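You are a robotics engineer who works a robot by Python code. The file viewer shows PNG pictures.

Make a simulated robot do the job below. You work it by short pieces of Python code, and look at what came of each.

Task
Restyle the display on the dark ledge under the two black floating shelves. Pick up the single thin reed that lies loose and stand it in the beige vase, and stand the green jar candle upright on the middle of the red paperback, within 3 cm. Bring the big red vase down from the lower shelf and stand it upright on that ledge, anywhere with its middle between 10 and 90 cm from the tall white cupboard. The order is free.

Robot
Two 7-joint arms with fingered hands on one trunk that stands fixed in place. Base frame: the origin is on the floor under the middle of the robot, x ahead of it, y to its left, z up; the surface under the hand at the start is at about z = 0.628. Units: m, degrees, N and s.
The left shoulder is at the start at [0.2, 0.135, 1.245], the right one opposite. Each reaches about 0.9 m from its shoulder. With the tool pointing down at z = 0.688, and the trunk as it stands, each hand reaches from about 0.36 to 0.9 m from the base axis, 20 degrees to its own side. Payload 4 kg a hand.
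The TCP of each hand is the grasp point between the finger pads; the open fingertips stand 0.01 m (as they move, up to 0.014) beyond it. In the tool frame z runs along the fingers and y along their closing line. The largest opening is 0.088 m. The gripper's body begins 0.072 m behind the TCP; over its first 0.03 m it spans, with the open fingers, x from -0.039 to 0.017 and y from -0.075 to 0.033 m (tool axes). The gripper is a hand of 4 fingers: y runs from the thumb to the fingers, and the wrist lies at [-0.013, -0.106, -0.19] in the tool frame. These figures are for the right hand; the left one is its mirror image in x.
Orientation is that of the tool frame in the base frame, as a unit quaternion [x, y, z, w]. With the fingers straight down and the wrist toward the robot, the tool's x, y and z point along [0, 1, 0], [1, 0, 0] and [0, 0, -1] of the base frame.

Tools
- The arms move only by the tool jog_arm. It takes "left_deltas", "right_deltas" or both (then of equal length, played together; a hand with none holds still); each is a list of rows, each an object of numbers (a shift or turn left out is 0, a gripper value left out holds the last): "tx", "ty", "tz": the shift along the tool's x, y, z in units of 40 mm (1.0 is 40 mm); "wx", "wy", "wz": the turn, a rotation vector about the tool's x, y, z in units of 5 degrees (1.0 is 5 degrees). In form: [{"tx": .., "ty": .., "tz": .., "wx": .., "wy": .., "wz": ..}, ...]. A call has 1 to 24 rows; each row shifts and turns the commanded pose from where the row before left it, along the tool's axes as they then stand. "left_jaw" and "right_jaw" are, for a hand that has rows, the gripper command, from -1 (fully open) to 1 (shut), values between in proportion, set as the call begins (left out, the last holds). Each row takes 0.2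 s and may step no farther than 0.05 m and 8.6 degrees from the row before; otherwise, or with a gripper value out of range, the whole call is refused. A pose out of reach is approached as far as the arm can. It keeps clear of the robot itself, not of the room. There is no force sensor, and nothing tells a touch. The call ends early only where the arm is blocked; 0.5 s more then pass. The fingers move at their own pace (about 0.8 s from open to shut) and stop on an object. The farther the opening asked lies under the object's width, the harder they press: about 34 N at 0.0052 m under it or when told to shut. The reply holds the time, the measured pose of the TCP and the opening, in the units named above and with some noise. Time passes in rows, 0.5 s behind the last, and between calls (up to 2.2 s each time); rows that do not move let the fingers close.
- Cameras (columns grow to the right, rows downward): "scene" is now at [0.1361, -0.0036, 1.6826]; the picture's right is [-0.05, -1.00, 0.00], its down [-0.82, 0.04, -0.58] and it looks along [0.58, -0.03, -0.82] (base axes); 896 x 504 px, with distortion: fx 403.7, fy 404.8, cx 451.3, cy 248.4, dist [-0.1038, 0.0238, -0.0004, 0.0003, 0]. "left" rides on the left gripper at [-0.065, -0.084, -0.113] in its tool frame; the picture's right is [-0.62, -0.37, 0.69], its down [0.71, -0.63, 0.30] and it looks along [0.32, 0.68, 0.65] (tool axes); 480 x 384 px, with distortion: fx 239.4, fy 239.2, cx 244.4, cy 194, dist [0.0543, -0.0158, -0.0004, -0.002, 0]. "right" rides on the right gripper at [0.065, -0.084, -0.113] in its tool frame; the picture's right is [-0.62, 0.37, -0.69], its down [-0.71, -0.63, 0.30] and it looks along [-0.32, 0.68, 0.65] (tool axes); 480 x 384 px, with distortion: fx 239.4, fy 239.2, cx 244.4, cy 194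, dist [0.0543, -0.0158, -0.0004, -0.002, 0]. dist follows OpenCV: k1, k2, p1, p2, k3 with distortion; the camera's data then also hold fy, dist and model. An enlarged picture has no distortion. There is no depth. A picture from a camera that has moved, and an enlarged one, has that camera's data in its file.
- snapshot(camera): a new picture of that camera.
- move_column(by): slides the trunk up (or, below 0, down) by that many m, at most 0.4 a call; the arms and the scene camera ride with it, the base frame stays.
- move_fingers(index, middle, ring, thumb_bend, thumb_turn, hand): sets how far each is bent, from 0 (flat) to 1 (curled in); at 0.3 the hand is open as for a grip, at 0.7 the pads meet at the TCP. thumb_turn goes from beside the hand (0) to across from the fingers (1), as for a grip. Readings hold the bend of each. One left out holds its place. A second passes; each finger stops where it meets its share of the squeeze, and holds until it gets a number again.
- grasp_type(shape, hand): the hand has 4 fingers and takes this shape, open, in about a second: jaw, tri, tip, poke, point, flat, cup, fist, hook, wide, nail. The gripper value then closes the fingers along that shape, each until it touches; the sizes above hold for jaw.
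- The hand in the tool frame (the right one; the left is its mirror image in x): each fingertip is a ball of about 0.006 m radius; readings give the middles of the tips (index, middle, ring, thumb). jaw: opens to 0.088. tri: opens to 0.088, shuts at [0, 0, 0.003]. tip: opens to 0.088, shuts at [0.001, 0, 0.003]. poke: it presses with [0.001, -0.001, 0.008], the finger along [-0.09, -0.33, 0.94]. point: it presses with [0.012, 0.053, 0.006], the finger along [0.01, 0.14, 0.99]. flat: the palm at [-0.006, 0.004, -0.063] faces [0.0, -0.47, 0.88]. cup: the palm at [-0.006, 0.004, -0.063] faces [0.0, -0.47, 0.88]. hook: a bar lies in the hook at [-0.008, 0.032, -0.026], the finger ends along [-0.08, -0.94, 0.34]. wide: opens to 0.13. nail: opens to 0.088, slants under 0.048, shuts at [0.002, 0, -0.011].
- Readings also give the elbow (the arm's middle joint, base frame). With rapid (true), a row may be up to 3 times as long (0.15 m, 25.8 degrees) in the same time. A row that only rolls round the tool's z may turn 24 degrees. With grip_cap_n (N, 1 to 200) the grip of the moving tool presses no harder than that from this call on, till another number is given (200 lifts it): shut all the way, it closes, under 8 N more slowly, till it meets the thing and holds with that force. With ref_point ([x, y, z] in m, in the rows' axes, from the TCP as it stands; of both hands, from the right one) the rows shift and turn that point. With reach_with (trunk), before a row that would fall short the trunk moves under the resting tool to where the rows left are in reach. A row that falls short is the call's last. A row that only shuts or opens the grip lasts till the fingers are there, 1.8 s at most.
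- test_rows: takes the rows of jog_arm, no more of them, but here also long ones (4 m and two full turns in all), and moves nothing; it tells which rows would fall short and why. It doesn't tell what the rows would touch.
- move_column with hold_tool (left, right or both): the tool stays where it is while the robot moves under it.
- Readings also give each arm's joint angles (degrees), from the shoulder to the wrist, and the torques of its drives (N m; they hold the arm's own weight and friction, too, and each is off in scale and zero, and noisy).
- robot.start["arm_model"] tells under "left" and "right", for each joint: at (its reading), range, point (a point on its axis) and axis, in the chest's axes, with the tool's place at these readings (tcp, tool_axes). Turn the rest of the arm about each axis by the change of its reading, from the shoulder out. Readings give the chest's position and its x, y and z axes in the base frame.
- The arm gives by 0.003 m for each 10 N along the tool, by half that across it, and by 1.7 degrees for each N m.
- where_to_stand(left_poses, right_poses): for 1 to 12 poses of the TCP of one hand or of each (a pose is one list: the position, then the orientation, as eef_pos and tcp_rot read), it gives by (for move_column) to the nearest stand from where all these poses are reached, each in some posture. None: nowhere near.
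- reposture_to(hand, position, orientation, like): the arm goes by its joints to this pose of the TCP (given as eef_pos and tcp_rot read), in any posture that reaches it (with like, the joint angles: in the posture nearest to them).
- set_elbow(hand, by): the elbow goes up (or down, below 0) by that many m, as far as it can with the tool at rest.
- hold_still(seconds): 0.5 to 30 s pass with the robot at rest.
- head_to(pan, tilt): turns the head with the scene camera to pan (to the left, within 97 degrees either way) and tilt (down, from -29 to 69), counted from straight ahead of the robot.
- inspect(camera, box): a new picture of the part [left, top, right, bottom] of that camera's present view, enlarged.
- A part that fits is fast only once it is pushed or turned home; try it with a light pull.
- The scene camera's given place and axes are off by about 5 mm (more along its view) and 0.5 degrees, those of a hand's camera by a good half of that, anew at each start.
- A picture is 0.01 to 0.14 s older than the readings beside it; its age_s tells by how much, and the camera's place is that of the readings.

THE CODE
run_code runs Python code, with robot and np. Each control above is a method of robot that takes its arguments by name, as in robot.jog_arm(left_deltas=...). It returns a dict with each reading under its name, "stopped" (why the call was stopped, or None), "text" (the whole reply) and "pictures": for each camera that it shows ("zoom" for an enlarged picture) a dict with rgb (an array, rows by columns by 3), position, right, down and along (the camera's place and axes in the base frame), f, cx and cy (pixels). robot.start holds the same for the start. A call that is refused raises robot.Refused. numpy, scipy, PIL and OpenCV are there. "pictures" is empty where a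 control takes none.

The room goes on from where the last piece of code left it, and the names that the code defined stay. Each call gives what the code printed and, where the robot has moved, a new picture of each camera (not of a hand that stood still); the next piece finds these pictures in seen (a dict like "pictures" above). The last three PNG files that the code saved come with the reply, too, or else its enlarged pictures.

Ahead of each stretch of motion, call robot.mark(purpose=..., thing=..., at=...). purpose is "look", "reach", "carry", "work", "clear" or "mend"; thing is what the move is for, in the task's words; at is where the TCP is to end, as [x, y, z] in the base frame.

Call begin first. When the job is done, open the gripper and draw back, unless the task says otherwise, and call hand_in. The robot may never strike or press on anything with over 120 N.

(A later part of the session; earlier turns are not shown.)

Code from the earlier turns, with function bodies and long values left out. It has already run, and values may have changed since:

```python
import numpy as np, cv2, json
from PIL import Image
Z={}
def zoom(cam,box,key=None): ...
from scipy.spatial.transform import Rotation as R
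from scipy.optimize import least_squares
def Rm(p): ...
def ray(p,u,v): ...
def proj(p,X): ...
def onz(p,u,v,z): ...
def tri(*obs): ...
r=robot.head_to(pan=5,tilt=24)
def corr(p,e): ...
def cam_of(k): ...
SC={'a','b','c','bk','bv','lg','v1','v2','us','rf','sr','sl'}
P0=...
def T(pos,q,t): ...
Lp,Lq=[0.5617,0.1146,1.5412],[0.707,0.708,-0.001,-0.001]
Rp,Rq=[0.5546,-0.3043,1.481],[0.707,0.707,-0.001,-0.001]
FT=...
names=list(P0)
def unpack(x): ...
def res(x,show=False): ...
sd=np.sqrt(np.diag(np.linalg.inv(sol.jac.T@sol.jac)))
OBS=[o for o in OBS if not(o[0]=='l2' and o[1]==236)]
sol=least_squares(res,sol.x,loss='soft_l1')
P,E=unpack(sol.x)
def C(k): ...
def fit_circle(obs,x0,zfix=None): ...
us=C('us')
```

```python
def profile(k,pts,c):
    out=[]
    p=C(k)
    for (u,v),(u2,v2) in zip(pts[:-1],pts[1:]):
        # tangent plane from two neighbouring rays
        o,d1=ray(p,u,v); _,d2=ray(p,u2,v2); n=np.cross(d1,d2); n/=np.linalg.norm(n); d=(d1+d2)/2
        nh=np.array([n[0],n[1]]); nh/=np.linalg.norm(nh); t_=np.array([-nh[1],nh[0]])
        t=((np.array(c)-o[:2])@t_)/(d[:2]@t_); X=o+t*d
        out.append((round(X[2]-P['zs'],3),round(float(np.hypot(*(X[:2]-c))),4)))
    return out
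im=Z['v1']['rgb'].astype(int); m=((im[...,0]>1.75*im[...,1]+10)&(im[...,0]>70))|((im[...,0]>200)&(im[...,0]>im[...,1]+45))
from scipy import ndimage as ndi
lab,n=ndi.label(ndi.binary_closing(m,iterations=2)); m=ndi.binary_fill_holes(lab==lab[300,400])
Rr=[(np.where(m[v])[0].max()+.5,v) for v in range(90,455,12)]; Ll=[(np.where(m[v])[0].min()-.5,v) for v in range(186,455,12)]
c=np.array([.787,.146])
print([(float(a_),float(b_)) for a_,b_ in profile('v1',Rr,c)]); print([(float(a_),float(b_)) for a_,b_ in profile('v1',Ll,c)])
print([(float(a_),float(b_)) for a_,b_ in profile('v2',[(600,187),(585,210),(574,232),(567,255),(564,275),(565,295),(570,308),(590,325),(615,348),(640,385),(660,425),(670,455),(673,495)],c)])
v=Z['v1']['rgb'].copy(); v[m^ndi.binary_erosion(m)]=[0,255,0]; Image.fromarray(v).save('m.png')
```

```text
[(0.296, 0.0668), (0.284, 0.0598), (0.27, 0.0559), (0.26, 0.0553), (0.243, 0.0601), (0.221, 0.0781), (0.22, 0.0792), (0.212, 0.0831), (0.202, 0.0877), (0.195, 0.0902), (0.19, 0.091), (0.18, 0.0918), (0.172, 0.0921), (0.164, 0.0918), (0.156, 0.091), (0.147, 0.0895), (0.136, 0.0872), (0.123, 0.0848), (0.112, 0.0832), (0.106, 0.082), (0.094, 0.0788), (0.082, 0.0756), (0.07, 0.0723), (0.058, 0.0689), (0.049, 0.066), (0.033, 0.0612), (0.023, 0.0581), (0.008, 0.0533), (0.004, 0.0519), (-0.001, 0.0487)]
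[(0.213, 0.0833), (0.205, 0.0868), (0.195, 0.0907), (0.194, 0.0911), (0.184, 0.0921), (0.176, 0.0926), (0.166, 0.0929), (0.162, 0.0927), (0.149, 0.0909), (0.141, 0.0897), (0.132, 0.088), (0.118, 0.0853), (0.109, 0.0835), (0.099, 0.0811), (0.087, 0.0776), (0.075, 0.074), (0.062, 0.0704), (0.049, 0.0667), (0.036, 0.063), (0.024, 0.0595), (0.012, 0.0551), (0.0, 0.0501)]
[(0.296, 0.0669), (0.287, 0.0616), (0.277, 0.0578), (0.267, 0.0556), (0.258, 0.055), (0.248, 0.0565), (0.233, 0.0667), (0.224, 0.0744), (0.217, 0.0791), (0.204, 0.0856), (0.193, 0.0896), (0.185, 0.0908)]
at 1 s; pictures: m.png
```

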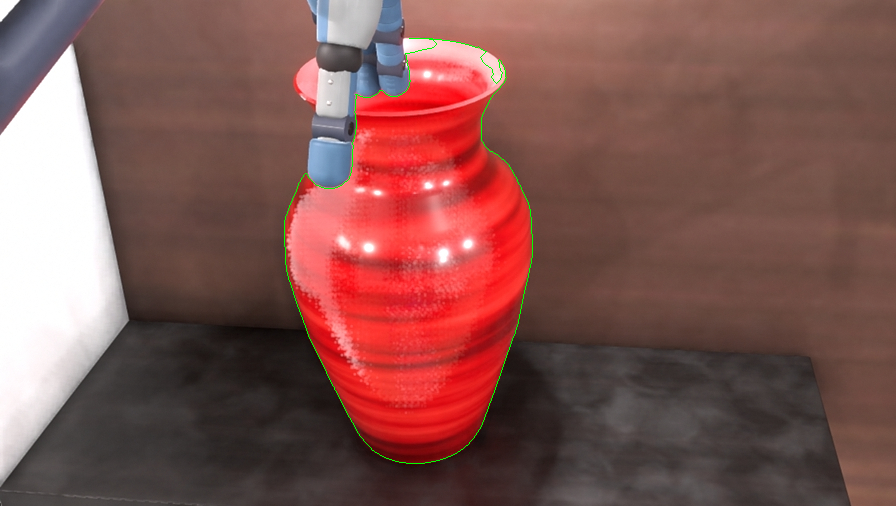

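```python
from scipy.spatial.transform import Slerp
from scipy.interpolate import CubicSpline, PchipInterpolator
last=r
def pose(rd,h): return np.array(rd[h+'_eef_pos'],float),R.from_quat(rd[h+'_tcp_rot'])
CMD={h:pose(last,h) for h in ['left','right']}
def rows_from(p0,poses):
    out=[]; p,Q=p0
    for p2,Q2 in poses:
        t=Q.inv().apply(p2-p)/0.04; w=np.degrees((Q.inv()*Q2).as_rotvec())/5
        out.append(dict(zip(['tx','ty','tz','wx','wy','wz'],[float(round(x,5)) for x in [*t,*w]]))); p,Q=p2,Q2
    return out
def steps(rows): return round(max(np.linalg.norm([r_['tx'],r_['ty'],r_['tz']]) for r_ in rows)*.04,4),round(max(np.linalg.norm([r_['wx'],r_['wy'],r_['wz']]) for r_ in rows)*5,2)
def ease(n,a=.25,b=.25):
    t=(np.arange(n)+.5)/n; v=np.minimum(1,np.minimum((t+.5/n)/a if a else 1,(1-t+.5/n)/b if b else 1)); s=np.cumsum(v); return s/s[-1]
def path(keys,n,a=.25,b=.25,knots=None):
    Ps=np.array([k[0] for k in keys]); Qs=R.concatenate([k[1] for k in keys])
    if knots is None:
        d=[max(np.linalg.norm(Ps[i+1]-Ps[i])/.05,np.degrees((Qs[i].inv()*Qs[i+1]).magnitude())/8.6,1e-3) for i in range(len(Ps)-1)]
        knots=np.r_[0,np.cumsum(d)]/sum(d)
    knots=np.array(knots,float); knots[-1]=1.0
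    s=np.clip(ease(n,a,b),0,1); pi=PchipInterpolator(knots,Ps) if len(Ps)>2 else (lambda x:Ps[0]+np.outer(x,Ps[1]-Ps[0]))
    return list(zip(pi(s),Slerp(knots,Qs)(s)))
def frame(x=None,y=None,z=None):
    if x is None: x=np.cross(y,z)
    if y is None: y=np.cross(z,x)
    if z is None: z=np.cross(x,y)
    return R.from_matrix(np.array([x,y,z],float).T)
def side(h,deg):
    a=np.radians(deg); return frame(x=[0,0,1. if h=='right' else -1.],z=[np.cos(a),np.sin(a),0])
def polar(h,c,d,deg,z):
    Q=side(h,deg); return np.array([c[0],c[1],z])-d*Q.apply([0,0,1]),Q
AM=robot.start['arm_model']
def fk(h,q,chest=(0.2016,-0.0011,1.2445)):
    m=AM[h]; pts=np.array(m['point']+[m['tcp']],float); ax=np.array(m['axis'],float); Q=R.from_matrix(np.array(m['tool_axes']).T)
    for i in range(7):
        a=ax[i]/np.linalg.norm(ax[i]); Ri=R.from_rotvec(a*np.radians(q[i]-m['at'][i])); o=pts[i].copy()
        pts[i:]=Ri.apply(pts[i:]-o)+o; ax[i:]=Ri.apply(ax[i:]); Q=Ri*Q
    return pts+np.array(chest),Q,ax
def ik(h,tp,q0,chest=(0.2016,-0.0011,1.2445)):
    q=np.array(q0,float)
    for _ in range(30):
        pts,Q,ax=fk(h,q,chest); e=np.r_[tp[0]-pts[-1],0.3*(tp[1]*Q.inv()).as_rotvec()]
        if np.linalg.norm(e)<1e-4: break
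        J=np.array([np.r_[np.cross(ax[i],pts[-1]-pts[i]),0.3*ax[i]] for i in range(7)]).T
        q+=np.degrees(J.T@np.linalg.solve(J@J.T+1e-4*np.eye(6),e))
    return q,pts,np.linalg.norm(e)
VC=np.array([0.786,0.146]); HG=P['zs']+0.274
pl=path([CMD['left'],polar('left',VC,.115,-45,HG)],16); pr=path([CMD['right'],polar('right',VC,.115,85,HG)],16)
pl2=[polar('left',VC,.115+(.022-.115)*s_,-45-17*s_,HG) for s_ in ease(7)]; pr2=[polar('right',VC,.115+(.022-.115)*s_,85+23*s_,HG) for s_ in ease(7)]
Lr,Rr=rows_from(CMD['left'],pl+pl2),rows_from(CMD['right'],pr+pr2); print(steps(Lr),steps(Rr))
t=robot.test_rows(left_deltas=Lr,right_deltas=Rr); print(t)
for h,pp in [('left',pl+pl2),('right',pr+pr2)]:
    q=last[h+'_joint angles']
    for i,tp in enumerate(pp):
        q,pts,e=ik(h,tp,q)
        if i%3==0 or i==22: print(h,i,q.round(0),'elb',pts[3].round(3),'wr',pts[5].round(3),'tcp',pts[7].round(3),round(e,4))
```

```text
(np.float64(0.0159), np.float64(7.57)) (np.float64(0.0311), np.float64(6.93))
{'stopped': None, 'text': 'every row is in reach\nleft fingertips at the last pose, as now bent (base frame): [[0.819, 0.186, 1.451], [0.82, 0.186, 1.437], [0.819, 0.188, 1.423], [0.731, 0.141, 1.446]]\nright fingertips at the last pose, as now bent (base frame): [[0.837, 0.141, 1.45], [0.838, 0.142, 1.436], [0.839, 0.139, 1.422], [0.743, 0.109, 1.445]]', 'every row is in reach': '', 'left fingertips at the last pose, as now bent (base frame)': [[0.819, 0.186, 1.451], [0.82, 0.186, 1.437], [0.819, 0.188, 1.423], [0.731, 0.141, 1.446]], 'right fingertips at the last pose, as now bent (base frame)': [[0.837, 0.141, 1.45], [0.838, 0.142, 1.436], [0.839, 0.139, 1.422], [0.743, 0.109, 1.445]], 'pictures': {}}
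left 0 [ -1. -12.  -0.  87.   1.  68.   2.] elb [0.159 0.135 1.605] wr [0.456 0.133 1.728] tcp [0.564 0.117 1.539] 0.0
left 3 [  0. -13.  -8.  95.  15.  56.   0.] elb [0.152 0.139 1.604] wr [0.459 0.186 1.69 ] tcp [0.589 0.136 1.523] 0.0
left 6 [ -3. -13. -20. 105.  39.  42.  -8.] elb [0.154 0.149 1.604] wr [0.461 0.241 1.624] tcp [0.622 0.162 1.5  ] 0.0
left 9 [-10. -10. -33. 115.  77.  35. -30.] elb [0.175 0.159 1.606] wr [0.468 0.276 1.547] tcp [0.655 0.188 1.478] 0.0001
left 12 [-11.  -1. -39. 123. 116.  45. -50.] elb [0.226 0.153 1.606] wr [0.484 0.288 1.468] tcp [0.688 0.214 1.455] 0.0001
left 15 [-10.   5. -39. 125. 131.  53. -52.] elb [0.261 0.147 1.602] wr [0.496 0.287 1.431] tcp [0.705 0.227 1.444] 0.0
left 18 [ -9.  12. -38. 118. 126.  58. -44.] elb [0.305 0.141 1.592] wr [0.539 0.291 1.431] tcp [0.739 0.206 1.444] 0.0
left 21 [ -8.  18. -36. 110. 123.  63. -39.] elb [0.342 0.135 1.579] wr [0.585 0.285 1.431] tcp [0.771 0.173 1.444] 0.0
left 22 [ -8.  19. -35. 108. 122.  64. -38.] elb [0.347 0.134 1.576] wr [0.593 0.283 1.431] tcp [0.776 0.165 1.444] 0.0
right 0 [ 30.  -7.  -5.  92.  23.  65. -38.] elb [ 0.194 -0.136  1.607] wr [ 0.453 -0.316  1.67 ] tcp [ 0.559 -0.298  1.48 ] 0.0
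right 3 [ 27.  -3.  -3.  92.  33.  67. -31.] elb [ 0.214 -0.145  1.607] wr [ 0.489 -0.307  1.65 ] tcp [ 0.597 -0.24   1.474] 0.0
right 6 [ 24.   1.   0.  95.  50.  63. -25.] elb [ 0.242 -0.155  1.604] wr [ 0.536 -0.285  1.605] tcp [ 0.648 -0.162  1.465] 0.0
right 9 [ 20.   7.   5.  99.  71.  57. -26.] elb [ 0.278 -0.162  1.598] wr [ 0.583 -0.247  1.542] tcp [ 0.699 -0.085  1.457] 0.0
right 12 [ 16.  16.  11. 102.  98.  52. -35.] elb [ 0.329 -0.166  1.582] wr [ 0.63  -0.187  1.469] tcp [ 0.75  -0.007  1.448] 0.0
right 15 [ 13.  21.  15. 101. 112.  52. -42.] elb [ 0.363 -0.165  1.567] wr [ 0.654 -0.148  1.431] tcp [0.776 0.031 1.444] 0.0
right 18 [ 11.  29.  16.  90. 102.  55. -34.] elb [ 0.403 -0.163  1.544] wr [ 0.702 -0.128  1.431] tcp [0.792 0.07  1.444] 0.0
right 21 [  7.  36.  18.  78.  93.  60. -26.] elb [ 0.44  -0.152  1.517] wr [ 0.744 -0.095  1.431] tcp [0.794 0.117 1.444] 0.0
right 22 [  6.  37.  18.  76.  91.  61. -24.] elb [ 0.445 -0.149  1.512] wr [ 0.751 -0.088  1.431] tcp [0.793 0.125 1.444] 0.0
at 1 s; pictures: scene
```

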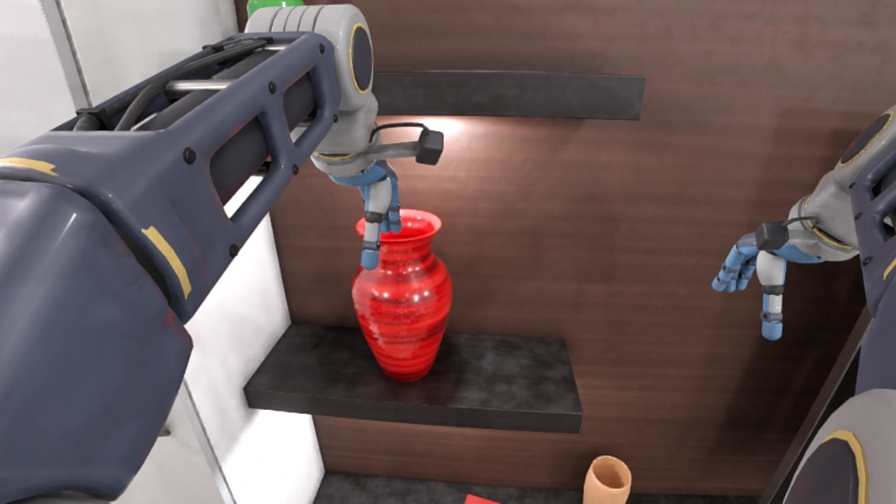

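```python
VH=np.array([0,.012,.036,.062,.087,.11,.135,.155,.17,.185,.195,.204,.217,.224,.233,.24,.248,.258,.267,.277,.287,.296,.302,.307])
VR=np.array([.05,.055,.063,.0704,.0776,.0835,.088,.0912,.0925,.0915,.0902,.0865,.0795,.0744,.0667,.062,.0565,.055,.0556,.0578,.0616,.0669,.072,.0745])
hh=np.linspace(0,.307,155); VP=np.c_[np.interp(hh,VH,VR),hh]
def vase_d(X,c,z0):
    rr=np.hypot(X[:,0]-c[0],X[:,1]-c[1]); h_=X[:,2]-z0
    d=np.min(np.hypot(rr[:,None]-VP[:,0],h_[:,None]-VP[:,1]),1)
    ins=(h_>0)&(h_<.307)&(rr<np.interp(h_,VH,VR)); return np.where(ins,-d,d)
def hand_sph(h,half=0.071,tz=-0.011):
    S=[]
    def cap(a,b,r_,n=5):
        for t in np.linspace(0,1,n): S.append([*(np.array(a)*(1-t)+np.array(b)*t),r_])
    for x in (.005,-.009,-.023):
        mid=(x,.022+half*.55,-.03); cap((x,.03,-.06),mid,.008); cap(mid,(x,half,tz),.0065)
    cap((0,-.035,-.085),(0,-half*.75-.008,-.04),.013); cap((0,-half*.75-.008,-.04),(0,-half,tz),.0075)
    for x in (.003,-.012,-.025): cap((x,.025,-.068),(x,-.03,-.098),.014)
    cap((-.012,-.03,-.10),(-.012,-.06,-.135),.04); S.append([-.013,-.106,-.19,.065]); S.append([.065,-.084,-.113,.024])
    S=np.array(S)
    if h=='left': S[:,0]*=-1
    return S
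def clear(h,pp,c,z0,**k):
    S=hand_sph(h,**k); out=[]
    for p,Q in pp:
        X=Q.apply(S[:,:3])+p
        out.append([np.min(vase_d(X,c,z0)-S[:,3]),np.min(P['xw']-X[:,0]-S[:,3]),np.min(P['yc']-X[:,1]-S[:,3])])
    return np.array(out)
pl=path([CMD['left'],(np.array([0.62,0.20,1.47]),Slerp([0,1],R.concatenate([CMD['left'][1],side('left',-45)]))(0.62)),polar('left',VC,.10,-47,HG)],16)
pr=path([CMD['right'],polar('right',VC,.10,88,HG)],16)
pl2=[polar('left',VC,.10+(.022-.10)*s_,-47-15*s_,HG) for s_ in ease(7)]; pr2=[polar('right',VC,.10+(.022-.10)*s_,88+20*s_,HG) for s_ in ease(7)]
print(np.c_[clear('left',pl+pl2,VC,P['zs']),clear('right',pr+pr2,VC,P['zs'])].round(3))
Lr,Rr=rows_from(CMD['left'],pl),rows_from(CMD['right'],pr); print(steps(Lr),steps(Rr))
```

```text
[[0.101 0.259 0.248 0.385 0.262 0.66 ]
 [0.098 0.259 0.233 0.37  0.253 0.654]
 [0.094 0.258 0.211 0.348 0.24  0.644]
 [0.087 0.254 0.185 0.318 0.222 0.632]
 [0.081 0.249 0.161 0.289 0.205 0.621]
 [0.075 0.243 0.14  0.26  0.187 0.609]
 [0.07  0.236 0.123 0.232 0.17  0.598]
 [0.066 0.228 0.109 0.203 0.153 0.576]
 [0.064 0.22  0.099 0.176 0.135 0.55 ]
 [0.062 0.211 0.093 0.149 0.118 0.524]
 [0.06  0.198 0.088 0.124 0.1   0.497]
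 [0.057 0.182 0.087 0.1   0.083 0.471]
 [0.055 0.162 0.089 0.08  0.065 0.444]
 [0.055 0.146 0.092 0.067 0.052 0.424]
 [0.056 0.135 0.095 0.06  0.043 0.41 ]
 [0.056 0.13  0.098 0.056 0.039 0.403]
 [0.051 0.122 0.096 0.051 0.035 0.398]
 [0.043 0.108 0.095 0.043 0.03  0.383]
 [0.034 0.096 0.094 0.034 0.027 0.366]
 [0.027 0.084 0.095 0.027 0.025 0.349]
 [0.021 0.074 0.096 0.021 0.025 0.332]
 [0.015 0.064 0.098 0.015 0.027 0.315]
 [0.012 0.059 0.1   0.012 0.028 0.305]]
(np.float64(0.0231), np.float64(7.52)) (np.float64(0.0323), np.float64(6.92))
at 1 s; pictures: none, as the robot has not moved
```

```python
LOG=[]
def brief(rd,hands=('left','right')):
    print('t',rd['time'],'stopped',rd['stopped'],'chest',rd['chest position'])
    for h in hands:
        p,Q=pose(rd,h); print(h,p,'err mm',((p-CMD[h][0])*1000).round(1),'deg',np.degrees((Q*CMD[h][1].inv()).as_rotvec()).round(1),'open',rd[h+'_opening'],rd[h+'_shape'],'bend',rd[h+'_bend'])
        print('   q',rd[h+'_joint angles'],'tau',rd[h+'_joint torques'],'elb',rd[h+'_elbow'])
def go(left=None,right=None,**k):
    global last
    a={}
    if left: a['left_deltas']=rows_from(CMD['left'],left)
    if right: a['right_deltas']=rows_from(CMD['right'],right)
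    last=robot.jog_arm(**a,**k); LOG.append(last)
    if left: CMD['left']=left[-1]
    if right: CMD['right']=right[-1]
    brief(last,[h for h,x in (('left',left),('right',right)) if x]); return last
robot.mark(purpose='reach',thing='big red vase',at=[float(x) for x in pr2[-1][0].round(3)])
robot.grasp_type(shape='wide',hand='left'); last=robot.grasp_type(shape='wide',hand='right')
go(pl,pr); print(last['text'])
```

```text
t 7.6 stopped None chest [0.2021, -0.0009, 1.2444]
left [0.7158 0.2183 1.4453] err mm [-2.  -0.8  1.6] deg [ 0.  -0.1  0.1] open 0.1298 wide bend [0.13, 0.15, 0.12, 0.0, 1.0]
   q [-18.0, 7.0, -46.9, 123.1, 130.2, 54.7, -49.0] tau [0.58, -6.91, -0.71, -4.46, 0.39, 0.54, -0.1] elb [0.2759, 0.1374, 1.5988]
right [0.7804 0.0437 1.4422] err mm [-2.1 -2.4 -1.5] deg [-0.1 -0.1  0.2] open 0.1293 wide bend [0.13, 0.15, 0.12, 0.0, 1.0]
   q [12.5, 23.3, 15.0, 97.9, 108.8, 53.4, -39.0] tau [0.07, -10.42, 1.08, -4.78, 0.34, 0.32, 0.06] elb [0.3739, -0.1629, 1.5629]
time: 7.6
left_eef_pos: [0.7158, 0.2183, 1.4453]
left_tcp_rot: [0.282, 0.648, -0.281, 0.649]
left_opening: 0.1298
left_shape: wide
left_bend: [0.13, 0.15, 0.12, 0.0, 1.0]
left_fingertips: [[-0.0061, 0.0705, -0.0121], [0.0091, 0.0708, -0.0111], [0.0231, 0.0707, -0.0143], [0.0003, -0.0705, -0.0129]]
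left_joint angles: [-18.0, 7.0, -46.9, 123.1, 130.2, 54.7, -49.0]
left_joint torques: [0.58, -6.91, -0.71, -4.46, 0.39, 0.54, -0.1]
left_elbow: [0.2759, 0.1374, 1.5988]
right_eef_pos: [0.7804, 0.0437, 1.4422]
right_tcp_rot: [0.508, 0.493, 0.508, -0.491]
right_opening: 0.1293
right_shape: wide
right_bend: [0.13, 0.15, 0.12, 0.0, 1.0]
right_fingertips: [[0.0047, 0.0711, -0.0123], [-0.0091, 0.0711, -0.0113], [-0.023, 0.0716, -0.0138], [0.0001, -0.0713, -0.0132]]
right_joint angles: [12.5, 23.3, 15.0, 97.9, 108.8, 53.4, -39.0]
right_joint torques: [0.07, -10.42, 1.08, -4.78, 0.34, 0.32, 0.06]
right_elbow: [0.3739, -0.1629, 1.5629]
left joints allow a turn about the tool's z of: [140.0, -190.0]
right joints allow a turn about the tool's z of: [120.0, -140.0]
trunk travel left (down, up): [-0.7, 0.07]
chest position: [0.2021, -0.0009, 1.2444]
chest axes: [[1.0, 0.0, -0.0014], [0.0, 1.0, -0.0001], [0.0014, 0.0001, 1.0]]
head pan, tilt: [5.0, 24.0]
at 8 s; pictures: scene, right, left
```

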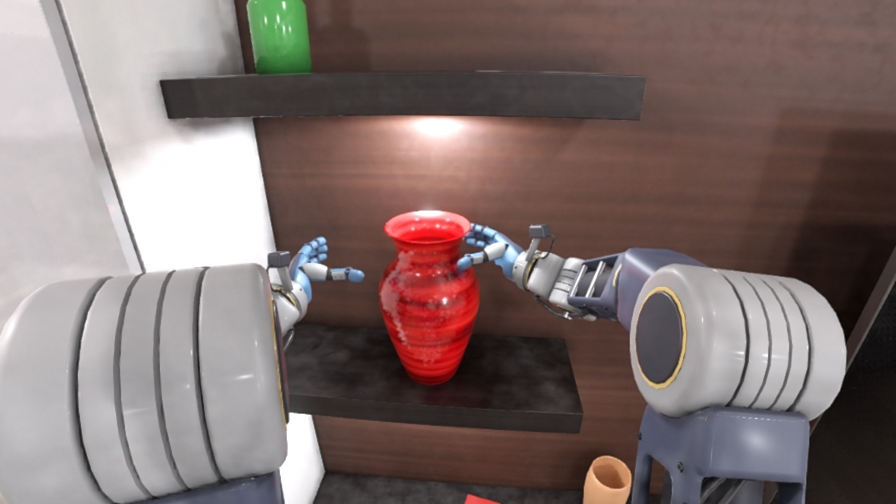

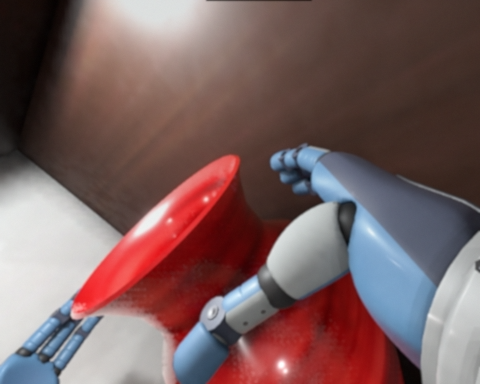

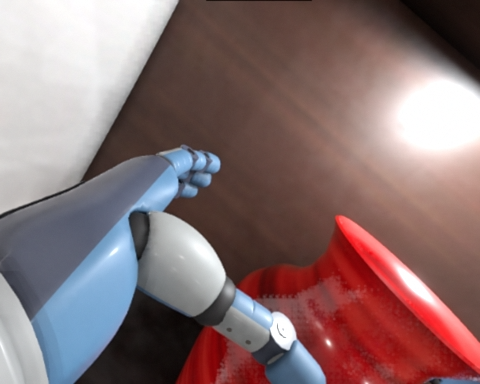

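```python
SC|={'v3','v4'}
zoom('scene',[270,195,590,395],'v3'); zoom('scene',[350,195,510,290],'v4')
def overlay(p,e,c,z0,name,hs=(0,.17,.26,.305)):
    q=corr(p,e); im=p['rgb'].copy(); sc=2 if im.shape[1]<600 else 1
    im=cv2.resize(im,None,fx=sc,fy=sc,interpolation=cv2.INTER_CUBIC)
    th=np.linspace(0,2*np.pi,90)
    for h_ in hs:
        r_=np.interp(h_,VH,VR); X=np.c_[c[0]+r_*np.cos(th),c[1]+r_*np.sin(th),np.full(90,z0+h_)]
        for u,v in proj(q,X): 
            if abs(u)<3000 and abs(v)<3000: cv2.circle(im,(int((u+.5)*sc),int((v+.5)*sc)),1,(0,255,0),-1)
    Image.fromarray(im).save(name)
PRE=dict(seen)
```

```text
at 8 s; pictures: 030_zoom.png, 031_zoom.png
```

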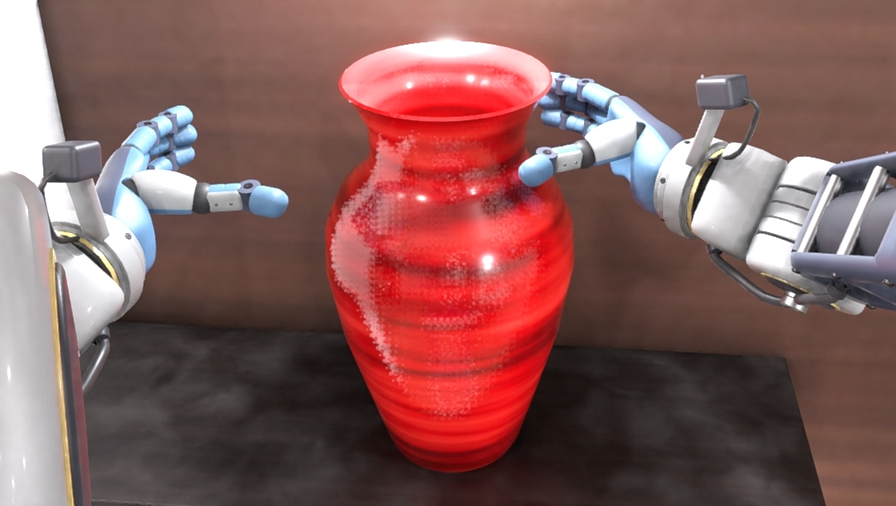

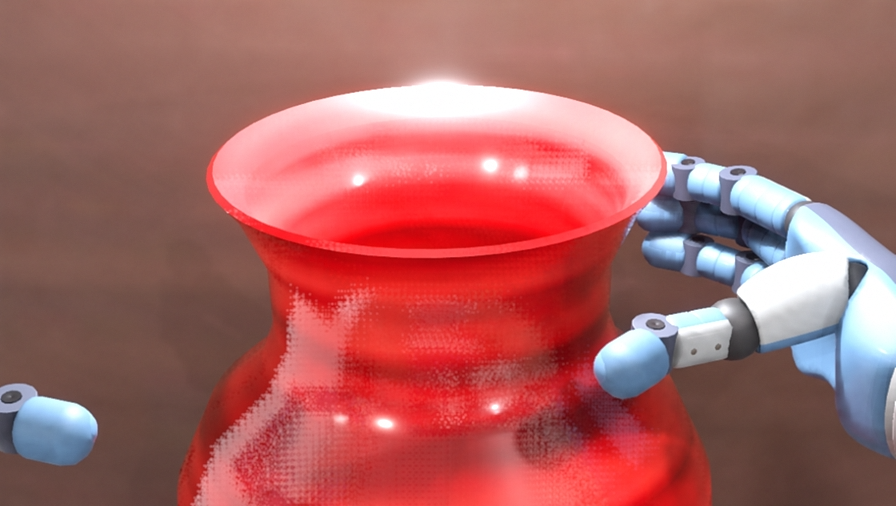

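```python
Z['rp']=PRE['right']; Z['lp']=PRE['left']
rim=[(206,177),(668,168),(440,257),(300,243),(560,241),(630,212),(240,220),(250,121),(310,98),(560,96),(630,123)]
print('rim',fit_circle([('v4',rim)],[.78,.1,.074,1.475]))
print('rim zfix',fit_circle([('v4',rim)],[.78,.1,.074],1.4745))
print('base',fit_circle([('v3',[(455,472),(425,468),(485,467),(505,455),(402,455)])],[.78,.1,.05],P['zs']))
c=fit_circle([('v4',rim)],[.78,.1,.074],1.4745)[0][:2]
overlay(Z['rp'],E['right'],c,P['zs'],'o1.png',hs=(.26,.305)); overlay(Z['lp'],E['left'],c,P['zs'],'o2.png',hs=(.26,.305)); overlay(Z['v3'],E['scene'],c,P['zs'],'o3.png')
for h,ii,uv in [('left',3,(68,431)),('right',3,(622,368))]:
    p,Q=pose(last,h); print(h,proj(C('v4'),p+Q.apply(last[h+'_fingertips'][ii])),uv)
```

```text
rim (array([0.1543, 0.0012, 0.    , 1.7257]), array([-0.,  0.,  0.,  0.,  0., -0., -0.,  0.,  0., -0., -0.]))
rim zfix (array([0.7875, 0.097 , 0.0743]), array([-1.6,  0.3,  0.9,  0.1,  0.7, -0.3, -0.6,  0.1,  1.9, -0.1, -1.4]))
base (array([0.7858, 0.0952, 0.0535]), array([-0.3, -0. ,  0.4, -0.2,  0.1]))
left [[ 70.8396 428.9796]] (68, 431)
right [[618.3296 371.0296]] (622, 368)
at 8 s; pictures: o1.png, o2.png, o3.png
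```

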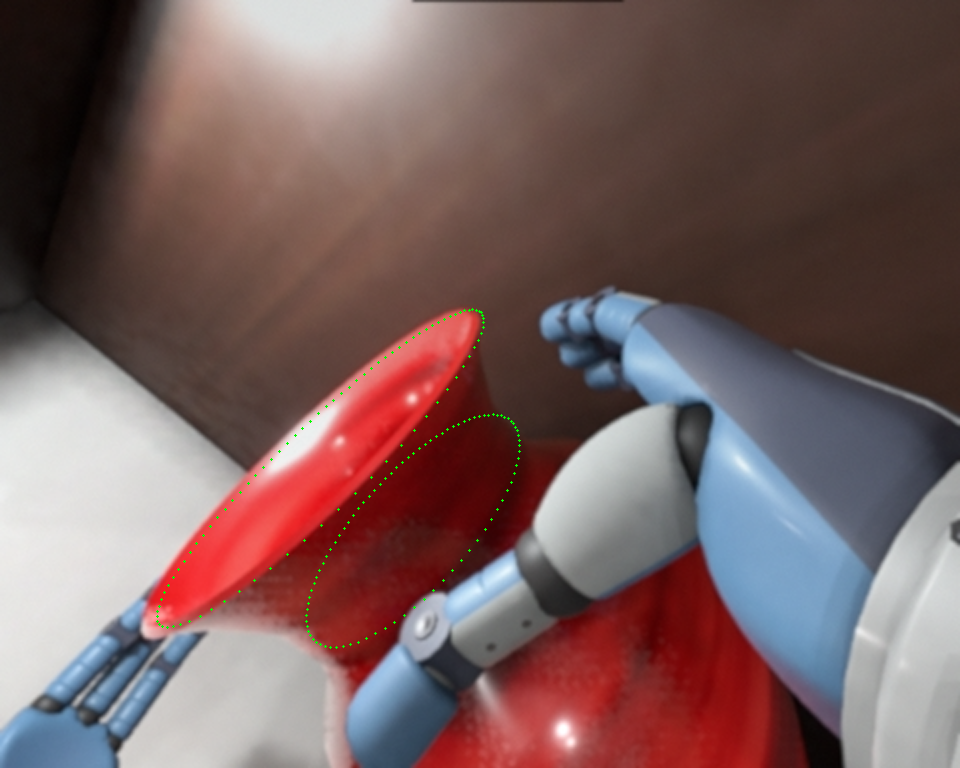

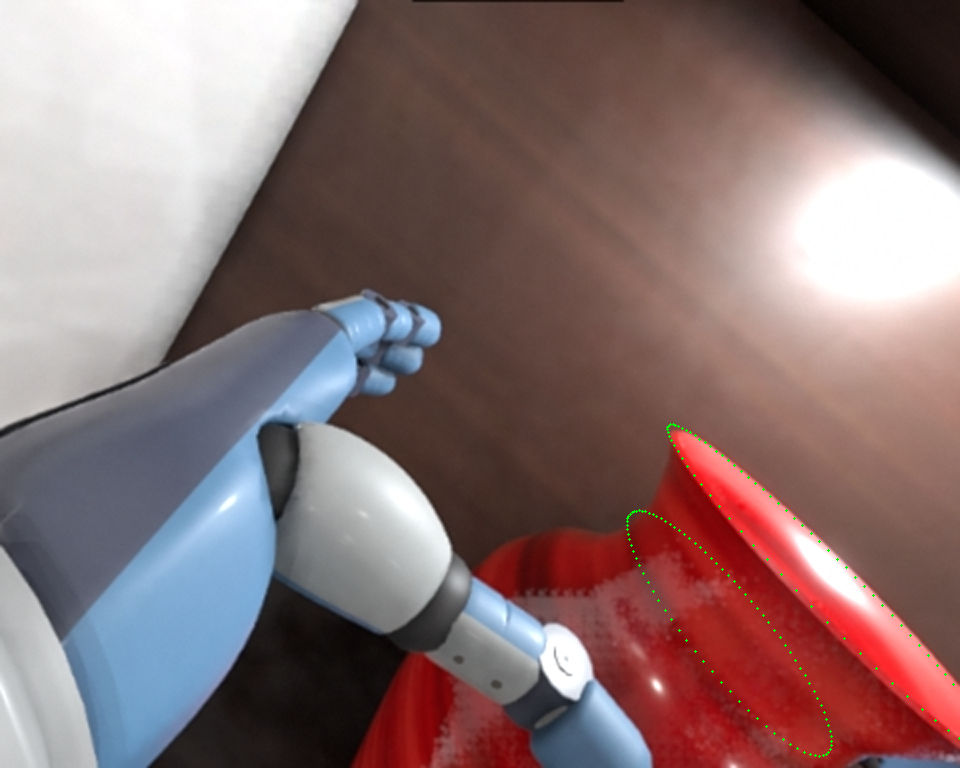

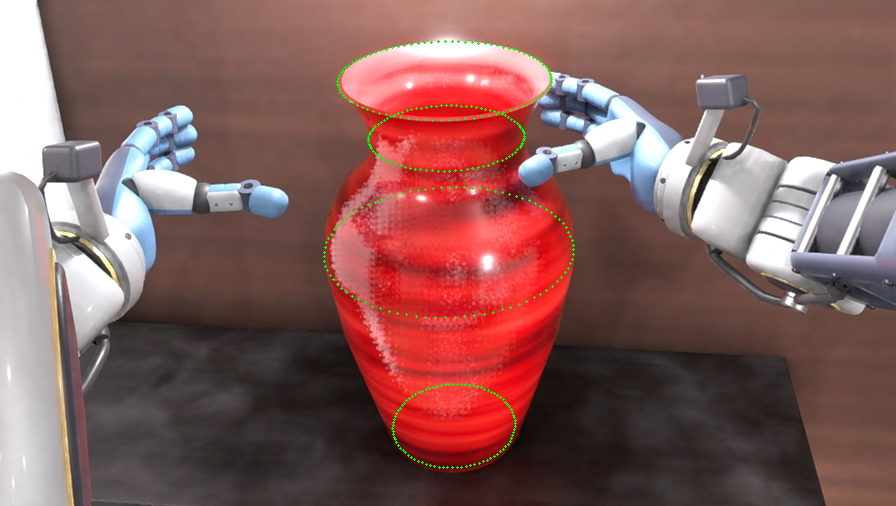

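```python
VC=np.array([0.785,0.096])
def topolar(h,c):
    p,Q=CMD[h]; z=Q.apply([0,0,1]); y=Q.apply([0,1,0]); v=np.r_[c,p[2]]-p
    return v@z,np.degrees(np.arctan2(z[1],z[0])),v@y
def spiral(h,c,d1,a1,z1,n):
    d0,a0,l0=topolar(h,c); z0=CMD[h][0][2]; out=[]
    for s_ in ease(n):
        p,Q=polar(h,c,d0+(d1-d0)*s_,a0+(a1-a0)*s_,z0+(z1-z0)*s_); out.append((p-Q.apply([0,1,0])*l0*(1-min(1,s_*1.4)),Q))
    return out
print(topolar('left',VC),topolar('right',VC))
pl2=spiral('left',VC,.018,-67,HG,9); pr2=spiral('right',VC,.018,107,HG,9)
cl=np.c_[clear('left',pl2,VC,P['zs']),clear('right',pr2,VC,P['zs'])]; print(cl.round(3))
t=robot.test_rows(left_deltas=rows_from(CMD['left'],pl2),right_deltas=rows_from(CMD['right'],pr2)); print(t['text'])
if cl.min()>0.004 and 'every row is in reach' in t['text']:
    robot.mark(purpose='reach',thing='big red vase',at=[float(x) for x in pr2[-1][0].round(3)])
    go(pl2,pr2); zoom('scene',[350,195,510,290],'v5'); SC.add('v5')
```

```text
(np.float64(0.13588568672089602), np.float64(-46.99999999999999), np.float64(-0.03483127170474407)) (np.float64(0.049995559152342724), np.float64(88.0), np.float64(0.0007455840081059214))
[[0.071 0.124 0.099 0.024 0.038 0.403]
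 [0.061 0.112 0.102 0.022 0.035 0.4  ]
 [0.05  0.101 0.107 0.02  0.033 0.392]
 [0.041 0.091 0.113 0.018 0.032 0.385]
 [0.034 0.083 0.119 0.016 0.03  0.377]
 [0.027 0.076 0.125 0.014 0.03  0.37 ]
 [0.019 0.065 0.13  0.013 0.03  0.363]
 [0.013 0.057 0.135 0.01  0.03  0.356]
 [0.009 0.053 0.137 0.009 0.031 0.353]]
every row is in reach
left fingertips at the last pose, as now bent (base frame): [[0.838, 0.151, 1.451], [0.838, 0.15, 1.437], [0.837, 0.153, 1.423], [0.706, 0.096, 1.445]]
right fingertips at the last pose, as now bent (base frame): [[0.86, 0.087, 1.45], [0.86, 0.088, 1.436], [0.861, 0.085, 1.422], [0.725, 0.044, 1.445]]
t 9.7 stopped None chest [0.2025, 0.0002, 1.2447]
left [0.7762 0.1116 1.4475] err mm [-1.8 -1.   3.8] deg [ 0.1 -0.1 -0.2] open 0.1298 wide bend [0.13, 0.15, 0.12, 0.0, 1.0]
   q [-17.2, 19.0, -39.7, 108.4, 122.4, 64.1, -36.8] tau [0.48, -10.92, -1.36, -4.74, 0.79, 0.33, -0.08] elb [0.3446, 0.1175, 1.5776]
right [0.7883 0.0766 1.4469] err mm [-2.  -2.2  3.2] deg [-0.3 -0.3  0. ] open 0.1293 wide bend [0.13, 0.15, 0.12, 0.0, 1.0]
   q [10.1, 34.5, 16.0, 78.9, 91.0, 65.3, -24.9] tau [0.24, -13.04, 1.39, -4.66, 0.52, 0.11, 0.02] elb [0.4312, -0.1673, 1.5212]
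at 10 s; pictures: scene, right, left, 034_zoom.png
```

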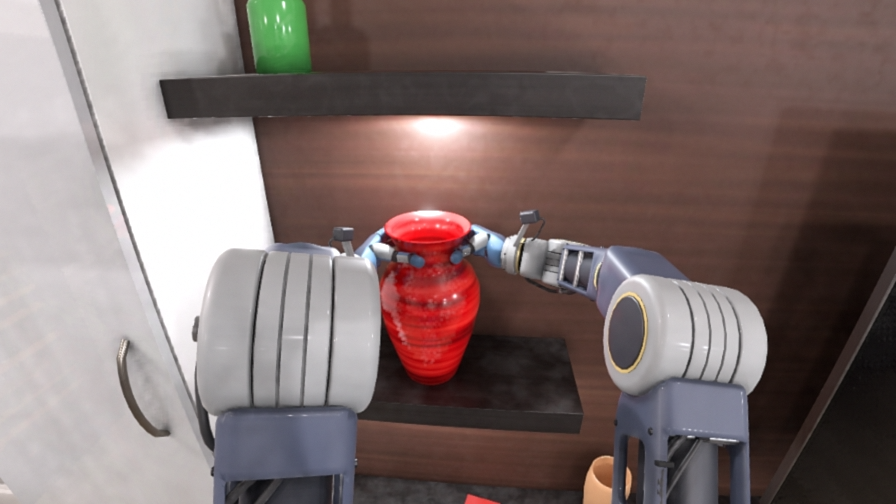

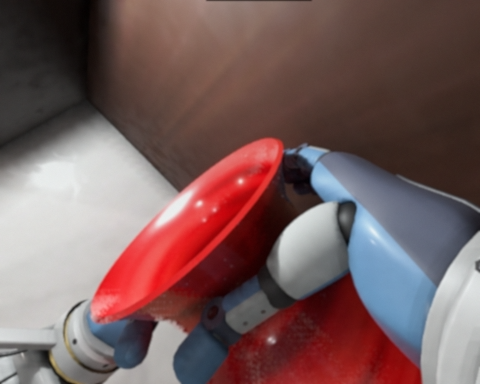

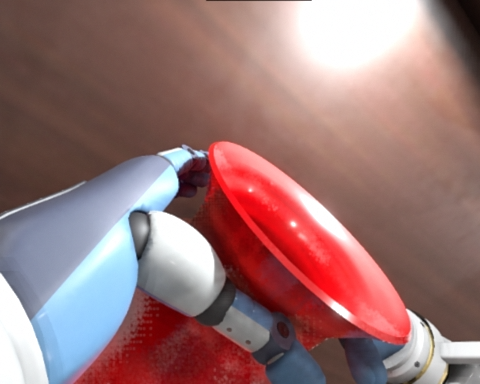

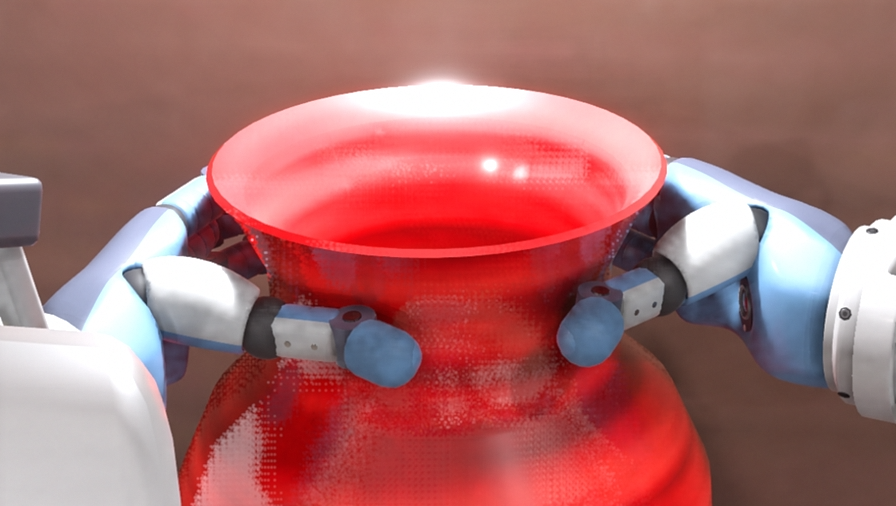

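```python
pre=last
go([CMD['left']],[CMD['right']],left_jaw=1,right_jaw=1,grip_cap_n=28)
for h in ['left','right']:
    p,Q=pose(last,h); X=p+Q.apply(last[h+'_fingertips']); print(h,last[h+'_fingertips'],vase_d(X,VC,P['zs']))
zoom('scene',[350,195,510,290],'v5')
```

```text
t 12.0 stopped None chest [0.2028, 0.0002, 1.2446]
left [0.7762 0.1145 1.4464] err mm [-1.8  1.9  2.7] deg [ 0.2 -0.2 -0. ] open 0.0919 wide bend [0.29, 0.32, 0.33, 0.02, 0.97]
   q [-16.9, 19.1, -39.8, 108.4, 122.3, 64.6, -36.9] tau [-2.96, -11.05, 1.6, -5.5, 0.43, 0.89, -0.05] elb [0.3437, 0.115, 1.5726]
right [0.7881 0.074  1.4448] err mm [-2.2 -4.8  1.1] deg [-0.2 -0.4 -0.2] open 0.0856 wide bend [0.33, 0.33, 0.33, 0.13, 0.97]
   q [10.4, 34.7, 15.9, 78.7, 91.0, 65.5, -25.1] tau [-4.3, -13.75, 3.84, -4.67, 0.22, 1.15, 0.1] elb [0.4342, -0.1674, 1.5224]
left [[-0.0047, 0.0505, 0.0022], [0.0091, 0.0474, 0.0024], [0.0218, 0.0468, 0.0008], [0.0, -0.0606, -0.0046]] [-0.0063 -0.0057 -0.0054  0.0082]
right [[0.0036, 0.0482, 0.0024], [-0.0088, 0.0471, 0.0033], [-0.0221, 0.0471, 0.0002], [0.0007, -0.0599, -0.0029]] [-0.0092 -0.008  -0.0067  0.0101]
at 12 s; pictures: scene, right, left, 037_zoom.png
```

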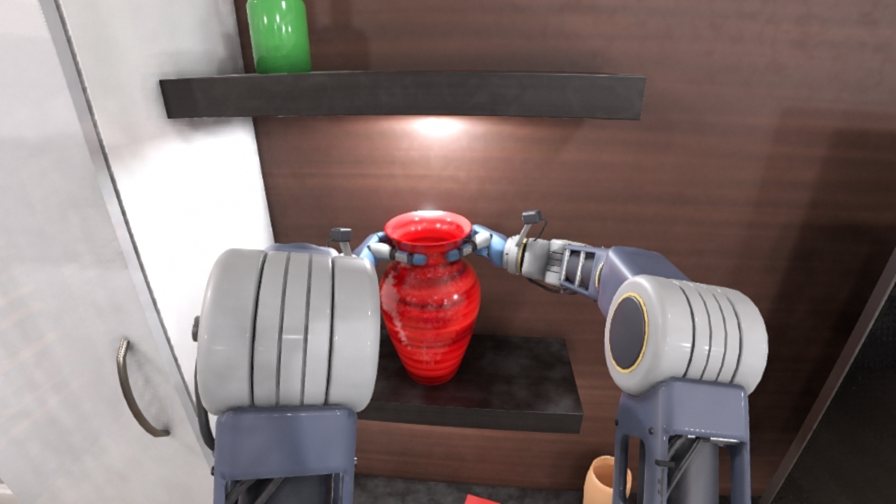

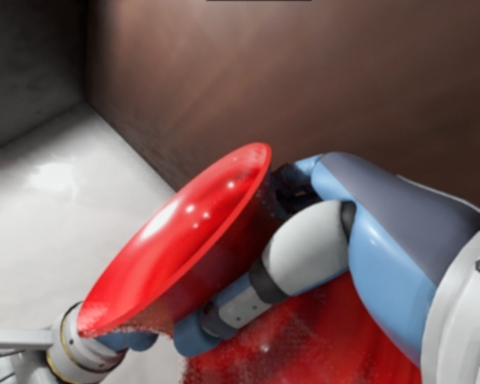

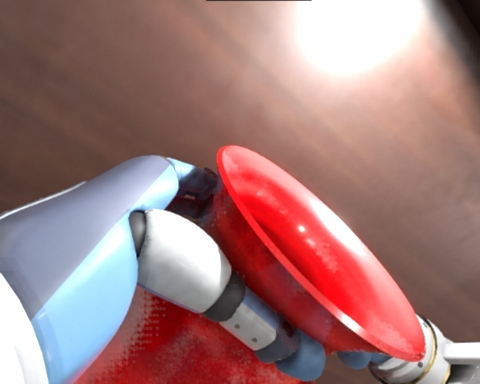

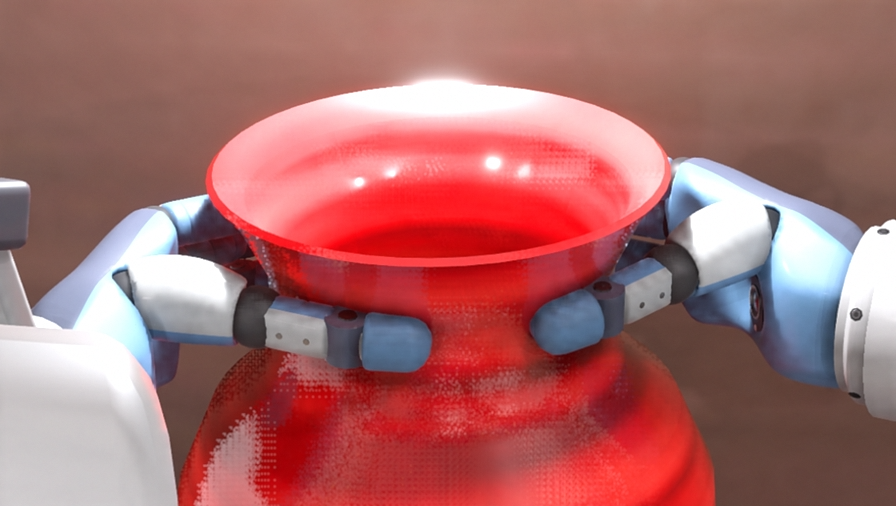

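```python
def both(keys,n,a=.25,b=.25,knots=None):
    """keys: list of (shift of the vase axis, yaw deg); rigid motion of both hands"""
    mid=np.r_[VC,HG]
    pp=path([(mid,R.identity())]+[(mid+np.array(s_),R.from_euler('z',y_,degrees=True)) for s_,y_ in keys],n,a,b,knots)
    return [[(p+Q.apply(CMD[h][0]-mid),Q*CMD[h][1]) for p,Q in pp] for h in ('left','right')],pp
robot.mark(purpose='carry',thing='big red vase',at=[0.71,0.17,0.902])
g0=last
(pl,pr),pp=both([([0,0,.025],0)],5)
go(pl,pr); HG+=.025
for h in ['left','right']: print(last[h+'_fingertips'])
zoom('scene',[270,180,590,395],'v6'); SC.add('v6')
```

```text
t 13.5 stopped None chest [0.2029, 0.0003, 1.2446]
left [0.7764 0.1147 1.4694] err mm [-1.6  2.1  0.7] deg [-0.   0.1  0.1] open 0.0938 wide bend [0.3, 0.32, 0.33, 0.0, 0.97]
   q [-17.2, 17.1, -39.9, 106.2, 119.6, 61.9, -33.3] tau [-4.24, -13.24, 2.2, -6.59, 1.21, 1.47, -0.08] elb [0.3335, 0.1183, 1.5814]
right [0.7886 0.0735 1.4672] err mm [-1.7 -5.3 -1.5] deg [-0.3 -0.3  0. ] open 0.0839 wide bend [0.33, 0.32, 0.33, 0.29, 0.97]
   q [10.2, 33.6, 15.7, 76.3, 89.6, 65.4, -21.1] tau [-5.0, -15.72, 4.07, -6.04, 1.23, 0.77, 0.26] elb [0.4273, -0.1658, 1.5255]
[[-0.0027, 0.0496, 0.002], [0.0099, 0.0477, 0.0028], [0.023, 0.0467, 0.0], [0.0006, -0.0613, -0.0041]]
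[[0.004, 0.0475, 0.002], [-0.0088, 0.0471, 0.0033], [-0.0232, 0.0475, 0.0011], [-0.0004, -0.0598, -0.002]]
at 14 s; pictures: scene, right, left, 040_zoom.png
```

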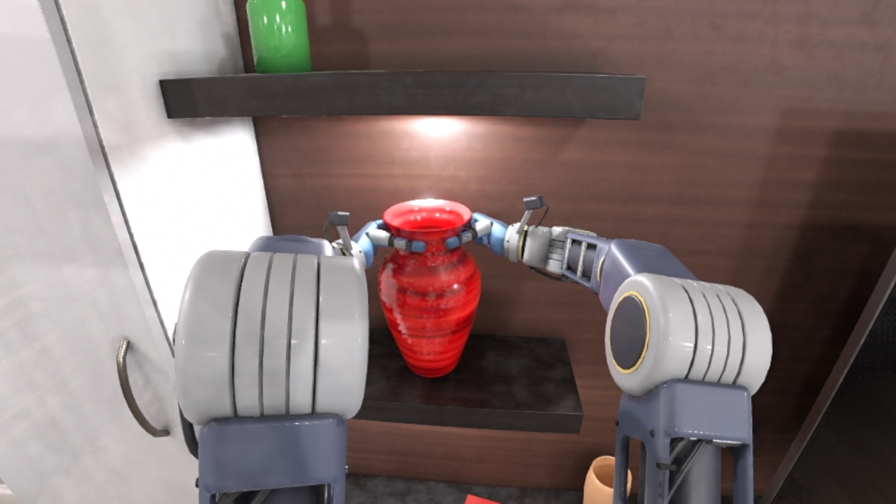

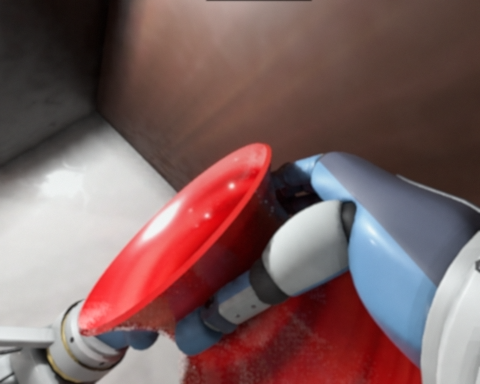

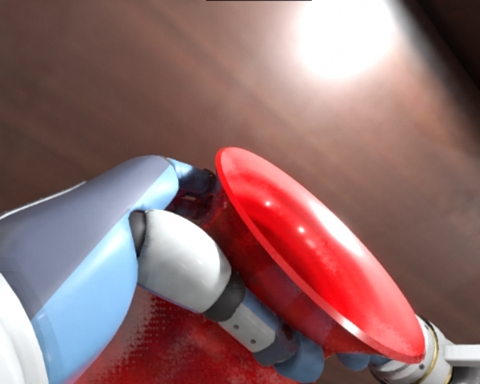

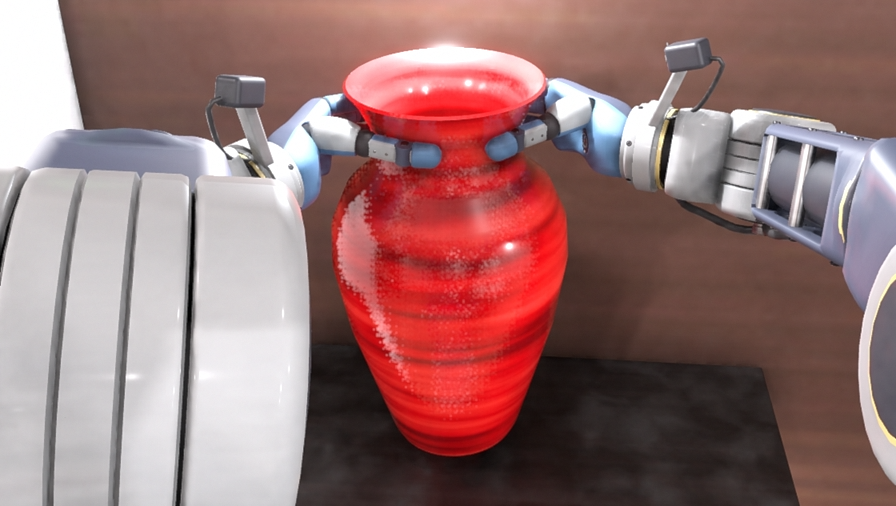

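```python
VC=np.array([0.779,0.095])
(pl,pr),pp=both([([0.550-VC[0],0.16-VC[1],0],3)],12,.3,.3)
t=robot.test_rows(left_deltas=rows_from(CMD['left'],pl),right_deltas=rows_from(CMD['right'],pr)); print(t['text'],steps(rows_from(CMD['left'],pl)))
for h,pq in [('left',pl),('right',pr)]:
    q=last[h+'_joint angles']
    for i,tp in enumerate(pq):
        q,pts,e=ik(h,tp,q)
        if i%3==2: print(h,i,q.round(0),'elb',pts[3].round(3),'wr',pts[5].round(3),'tcp',pts[7].round(3),round(e,4))
(pl_,pr_),pp_=both([([0.550-VC[0],0.16-VC[1],0],3),([0.555-VC[0],0.17-VC[1],-0.10],5),([0.71-VC[0],0.19-VC[1],-0.15],8)],24,.1,.1)
t=robot.test_rows(left_deltas=rows_from(CMD['left'],pl_),right_deltas=rows_from(CMD['right'],pr_)); print(t['text'])
for h,pq in [('left',pl_),('right',pr_)]:
    q=last[h+'_joint angles']
    for i,tp in enumerate(pq):
        q,pts,e=ik(h,tp,q)
        if i%3==2 and i>10: print(h,i,q.round(0),'elb',pts[3].round(3),'wr',pts[5].round(3),'tcp',pts[7].round(3),round(e,4))
```

```text
every row is in reach
left fingertips at the last pose, as now bent (base frame): [[0.592, 0.197, 1.473], [0.592, 0.196, 1.46], [0.59, 0.198, 1.447], [0.491, 0.154, 1.469]]
right fingertips at the last pose, as now bent (base frame): [[0.605, 0.161, 1.473], [0.604, 0.162, 1.46], [0.604, 0.16, 1.446], [0.506, 0.121, 1.469]] (np.float64(0.0256), np.float64(0.32))
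left 2 [-18.  12. -41. 113. 118.  62. -36.] elb [0.303 0.127 1.592] wr [0.564 0.256 1.456] tcp [0.737 0.124 1.469] 0.0
left 5 [-18.  -0. -43. 125. 112.  61. -40.] elb [0.231 0.151 1.606] wr [0.488 0.274 1.456] tcp [0.663 0.145 1.469] 0.0
left 8 [-15. -13. -45. 134. 103.  58. -41.] elb [0.15  0.174 1.602] wr [0.412 0.292 1.456] tcp [0.589 0.166 1.469] 0.0
left 11 [-12. -21. -45. 137.  97.  56. -39.] elb [0.104 0.18  1.591] wr [0.37  0.302 1.456] tcp [0.548 0.177 1.469] 0.0
right 2 [ 10.  28.  17.  86.  93.  65. -25.] elb [ 0.399 -0.161  1.547] wr [ 0.706 -0.122  1.456] tcp [0.75  0.09  1.469] 0.0
right 5 [ 11.  18.  19. 102.  98.  65. -32.] elb [ 0.342 -0.152  1.578] wr [ 0.636 -0.102  1.456] tcp [0.676 0.112 1.469] 0.0
right 8 [ 11.   8.  21. 116. 104.  66. -36.] elb [ 0.283 -0.138  1.598] wr [ 0.566 -0.082  1.456] tcp [0.603 0.133 1.469] 0.0
right 11 [ 10.   2.  22. 122. 107.  66. -38.] elb [ 0.248 -0.131  1.604] wr [ 0.528 -0.07   1.456] tcp [0.562 0.144 1.469] 0.0001
left hand would fall short: row 17 (row 17: joint 4 at its end (1 is at the shoulder); short by 0.013 m and 1.0 degrees; another posture of the arm reaches the last pose; with reach_with the robot looks for a place from which the rows are in reach)
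left fingertips at the last pose, as now bent (base frame): [[0.749, 0.23, 1.323], [0.749, 0.229, 1.31], [0.746, 0.231, 1.297], [0.652, 0.179, 1.319]]
right fingertips at the last pose, as now bent (base frame): [[0.765, 0.196, 1.324], [0.764, 0.196, 1.311], [0.765, 0.195, 1.297], [0.67, 0.147, 1.319]]
left 11 [-12. -20. -46. 138.  97.  56. -40.] elb [0.106 0.181 1.592] wr [0.369 0.302 1.452] tcp [0.548 0.179 1.465] 0.0001
left 14 [-14.  -5. -57. 146. 105.  74. -56.] elb [0.194 0.168 1.606] wr [0.369 0.305 1.373] tcp [0.551 0.185 1.385] 0.0001
left 17 [-13.  11. -59. 147. 111.  88. -61.] elb [0.29  0.147 1.596] wr [0.386 0.308 1.334] tcp [0.571 0.193 1.347] 0.0
left 20 [-11.  24. -53. 138. 123.  93. -58.] elb [0.369 0.132 1.566] wr [0.45  0.312 1.312] tcp [0.637 0.201 1.325] 0.0
left 23 [-10.  31. -49. 127. 130.  89. -52.] elb [0.41  0.124 1.541] wr [0.518 0.315 1.306] tcp [0.707 0.207 1.319] 0.0
right 11 [ 10.   3.  22. 122. 107.  66. -39.] elb [ 0.252 -0.131  1.604] wr [ 0.529 -0.069  1.452] tcp [0.562 0.146 1.465] 0.0
right 14 [  9.  12.  23. 128. 110.  68. -54.] elb [ 0.312 -0.138  1.59 ] wr [ 0.537 -0.063  1.373] tcp [0.566 0.153 1.385] 0.0
right 17 [  7.  21.  23. 125. 110.  68. -60.] elb [ 0.36  -0.141  1.57 ] wr [ 0.562 -0.056  1.335] tcp [0.586 0.16  1.347] 0.0
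right 20 [  5.  32.  22. 111. 105.  66. -57.] elb [ 0.42  -0.143  1.533] wr [ 0.634 -0.048  1.312] tcp [0.653 0.169 1.325] 0.0
right 23 [  3.  41.  20.  94.  98.  64. -48.] elb [ 0.464 -0.138  1.493] wr [ 0.708 -0.041  1.306] tcp [0.723 0.176 1.319] 0.0
at 14 s; pictures: scene
```

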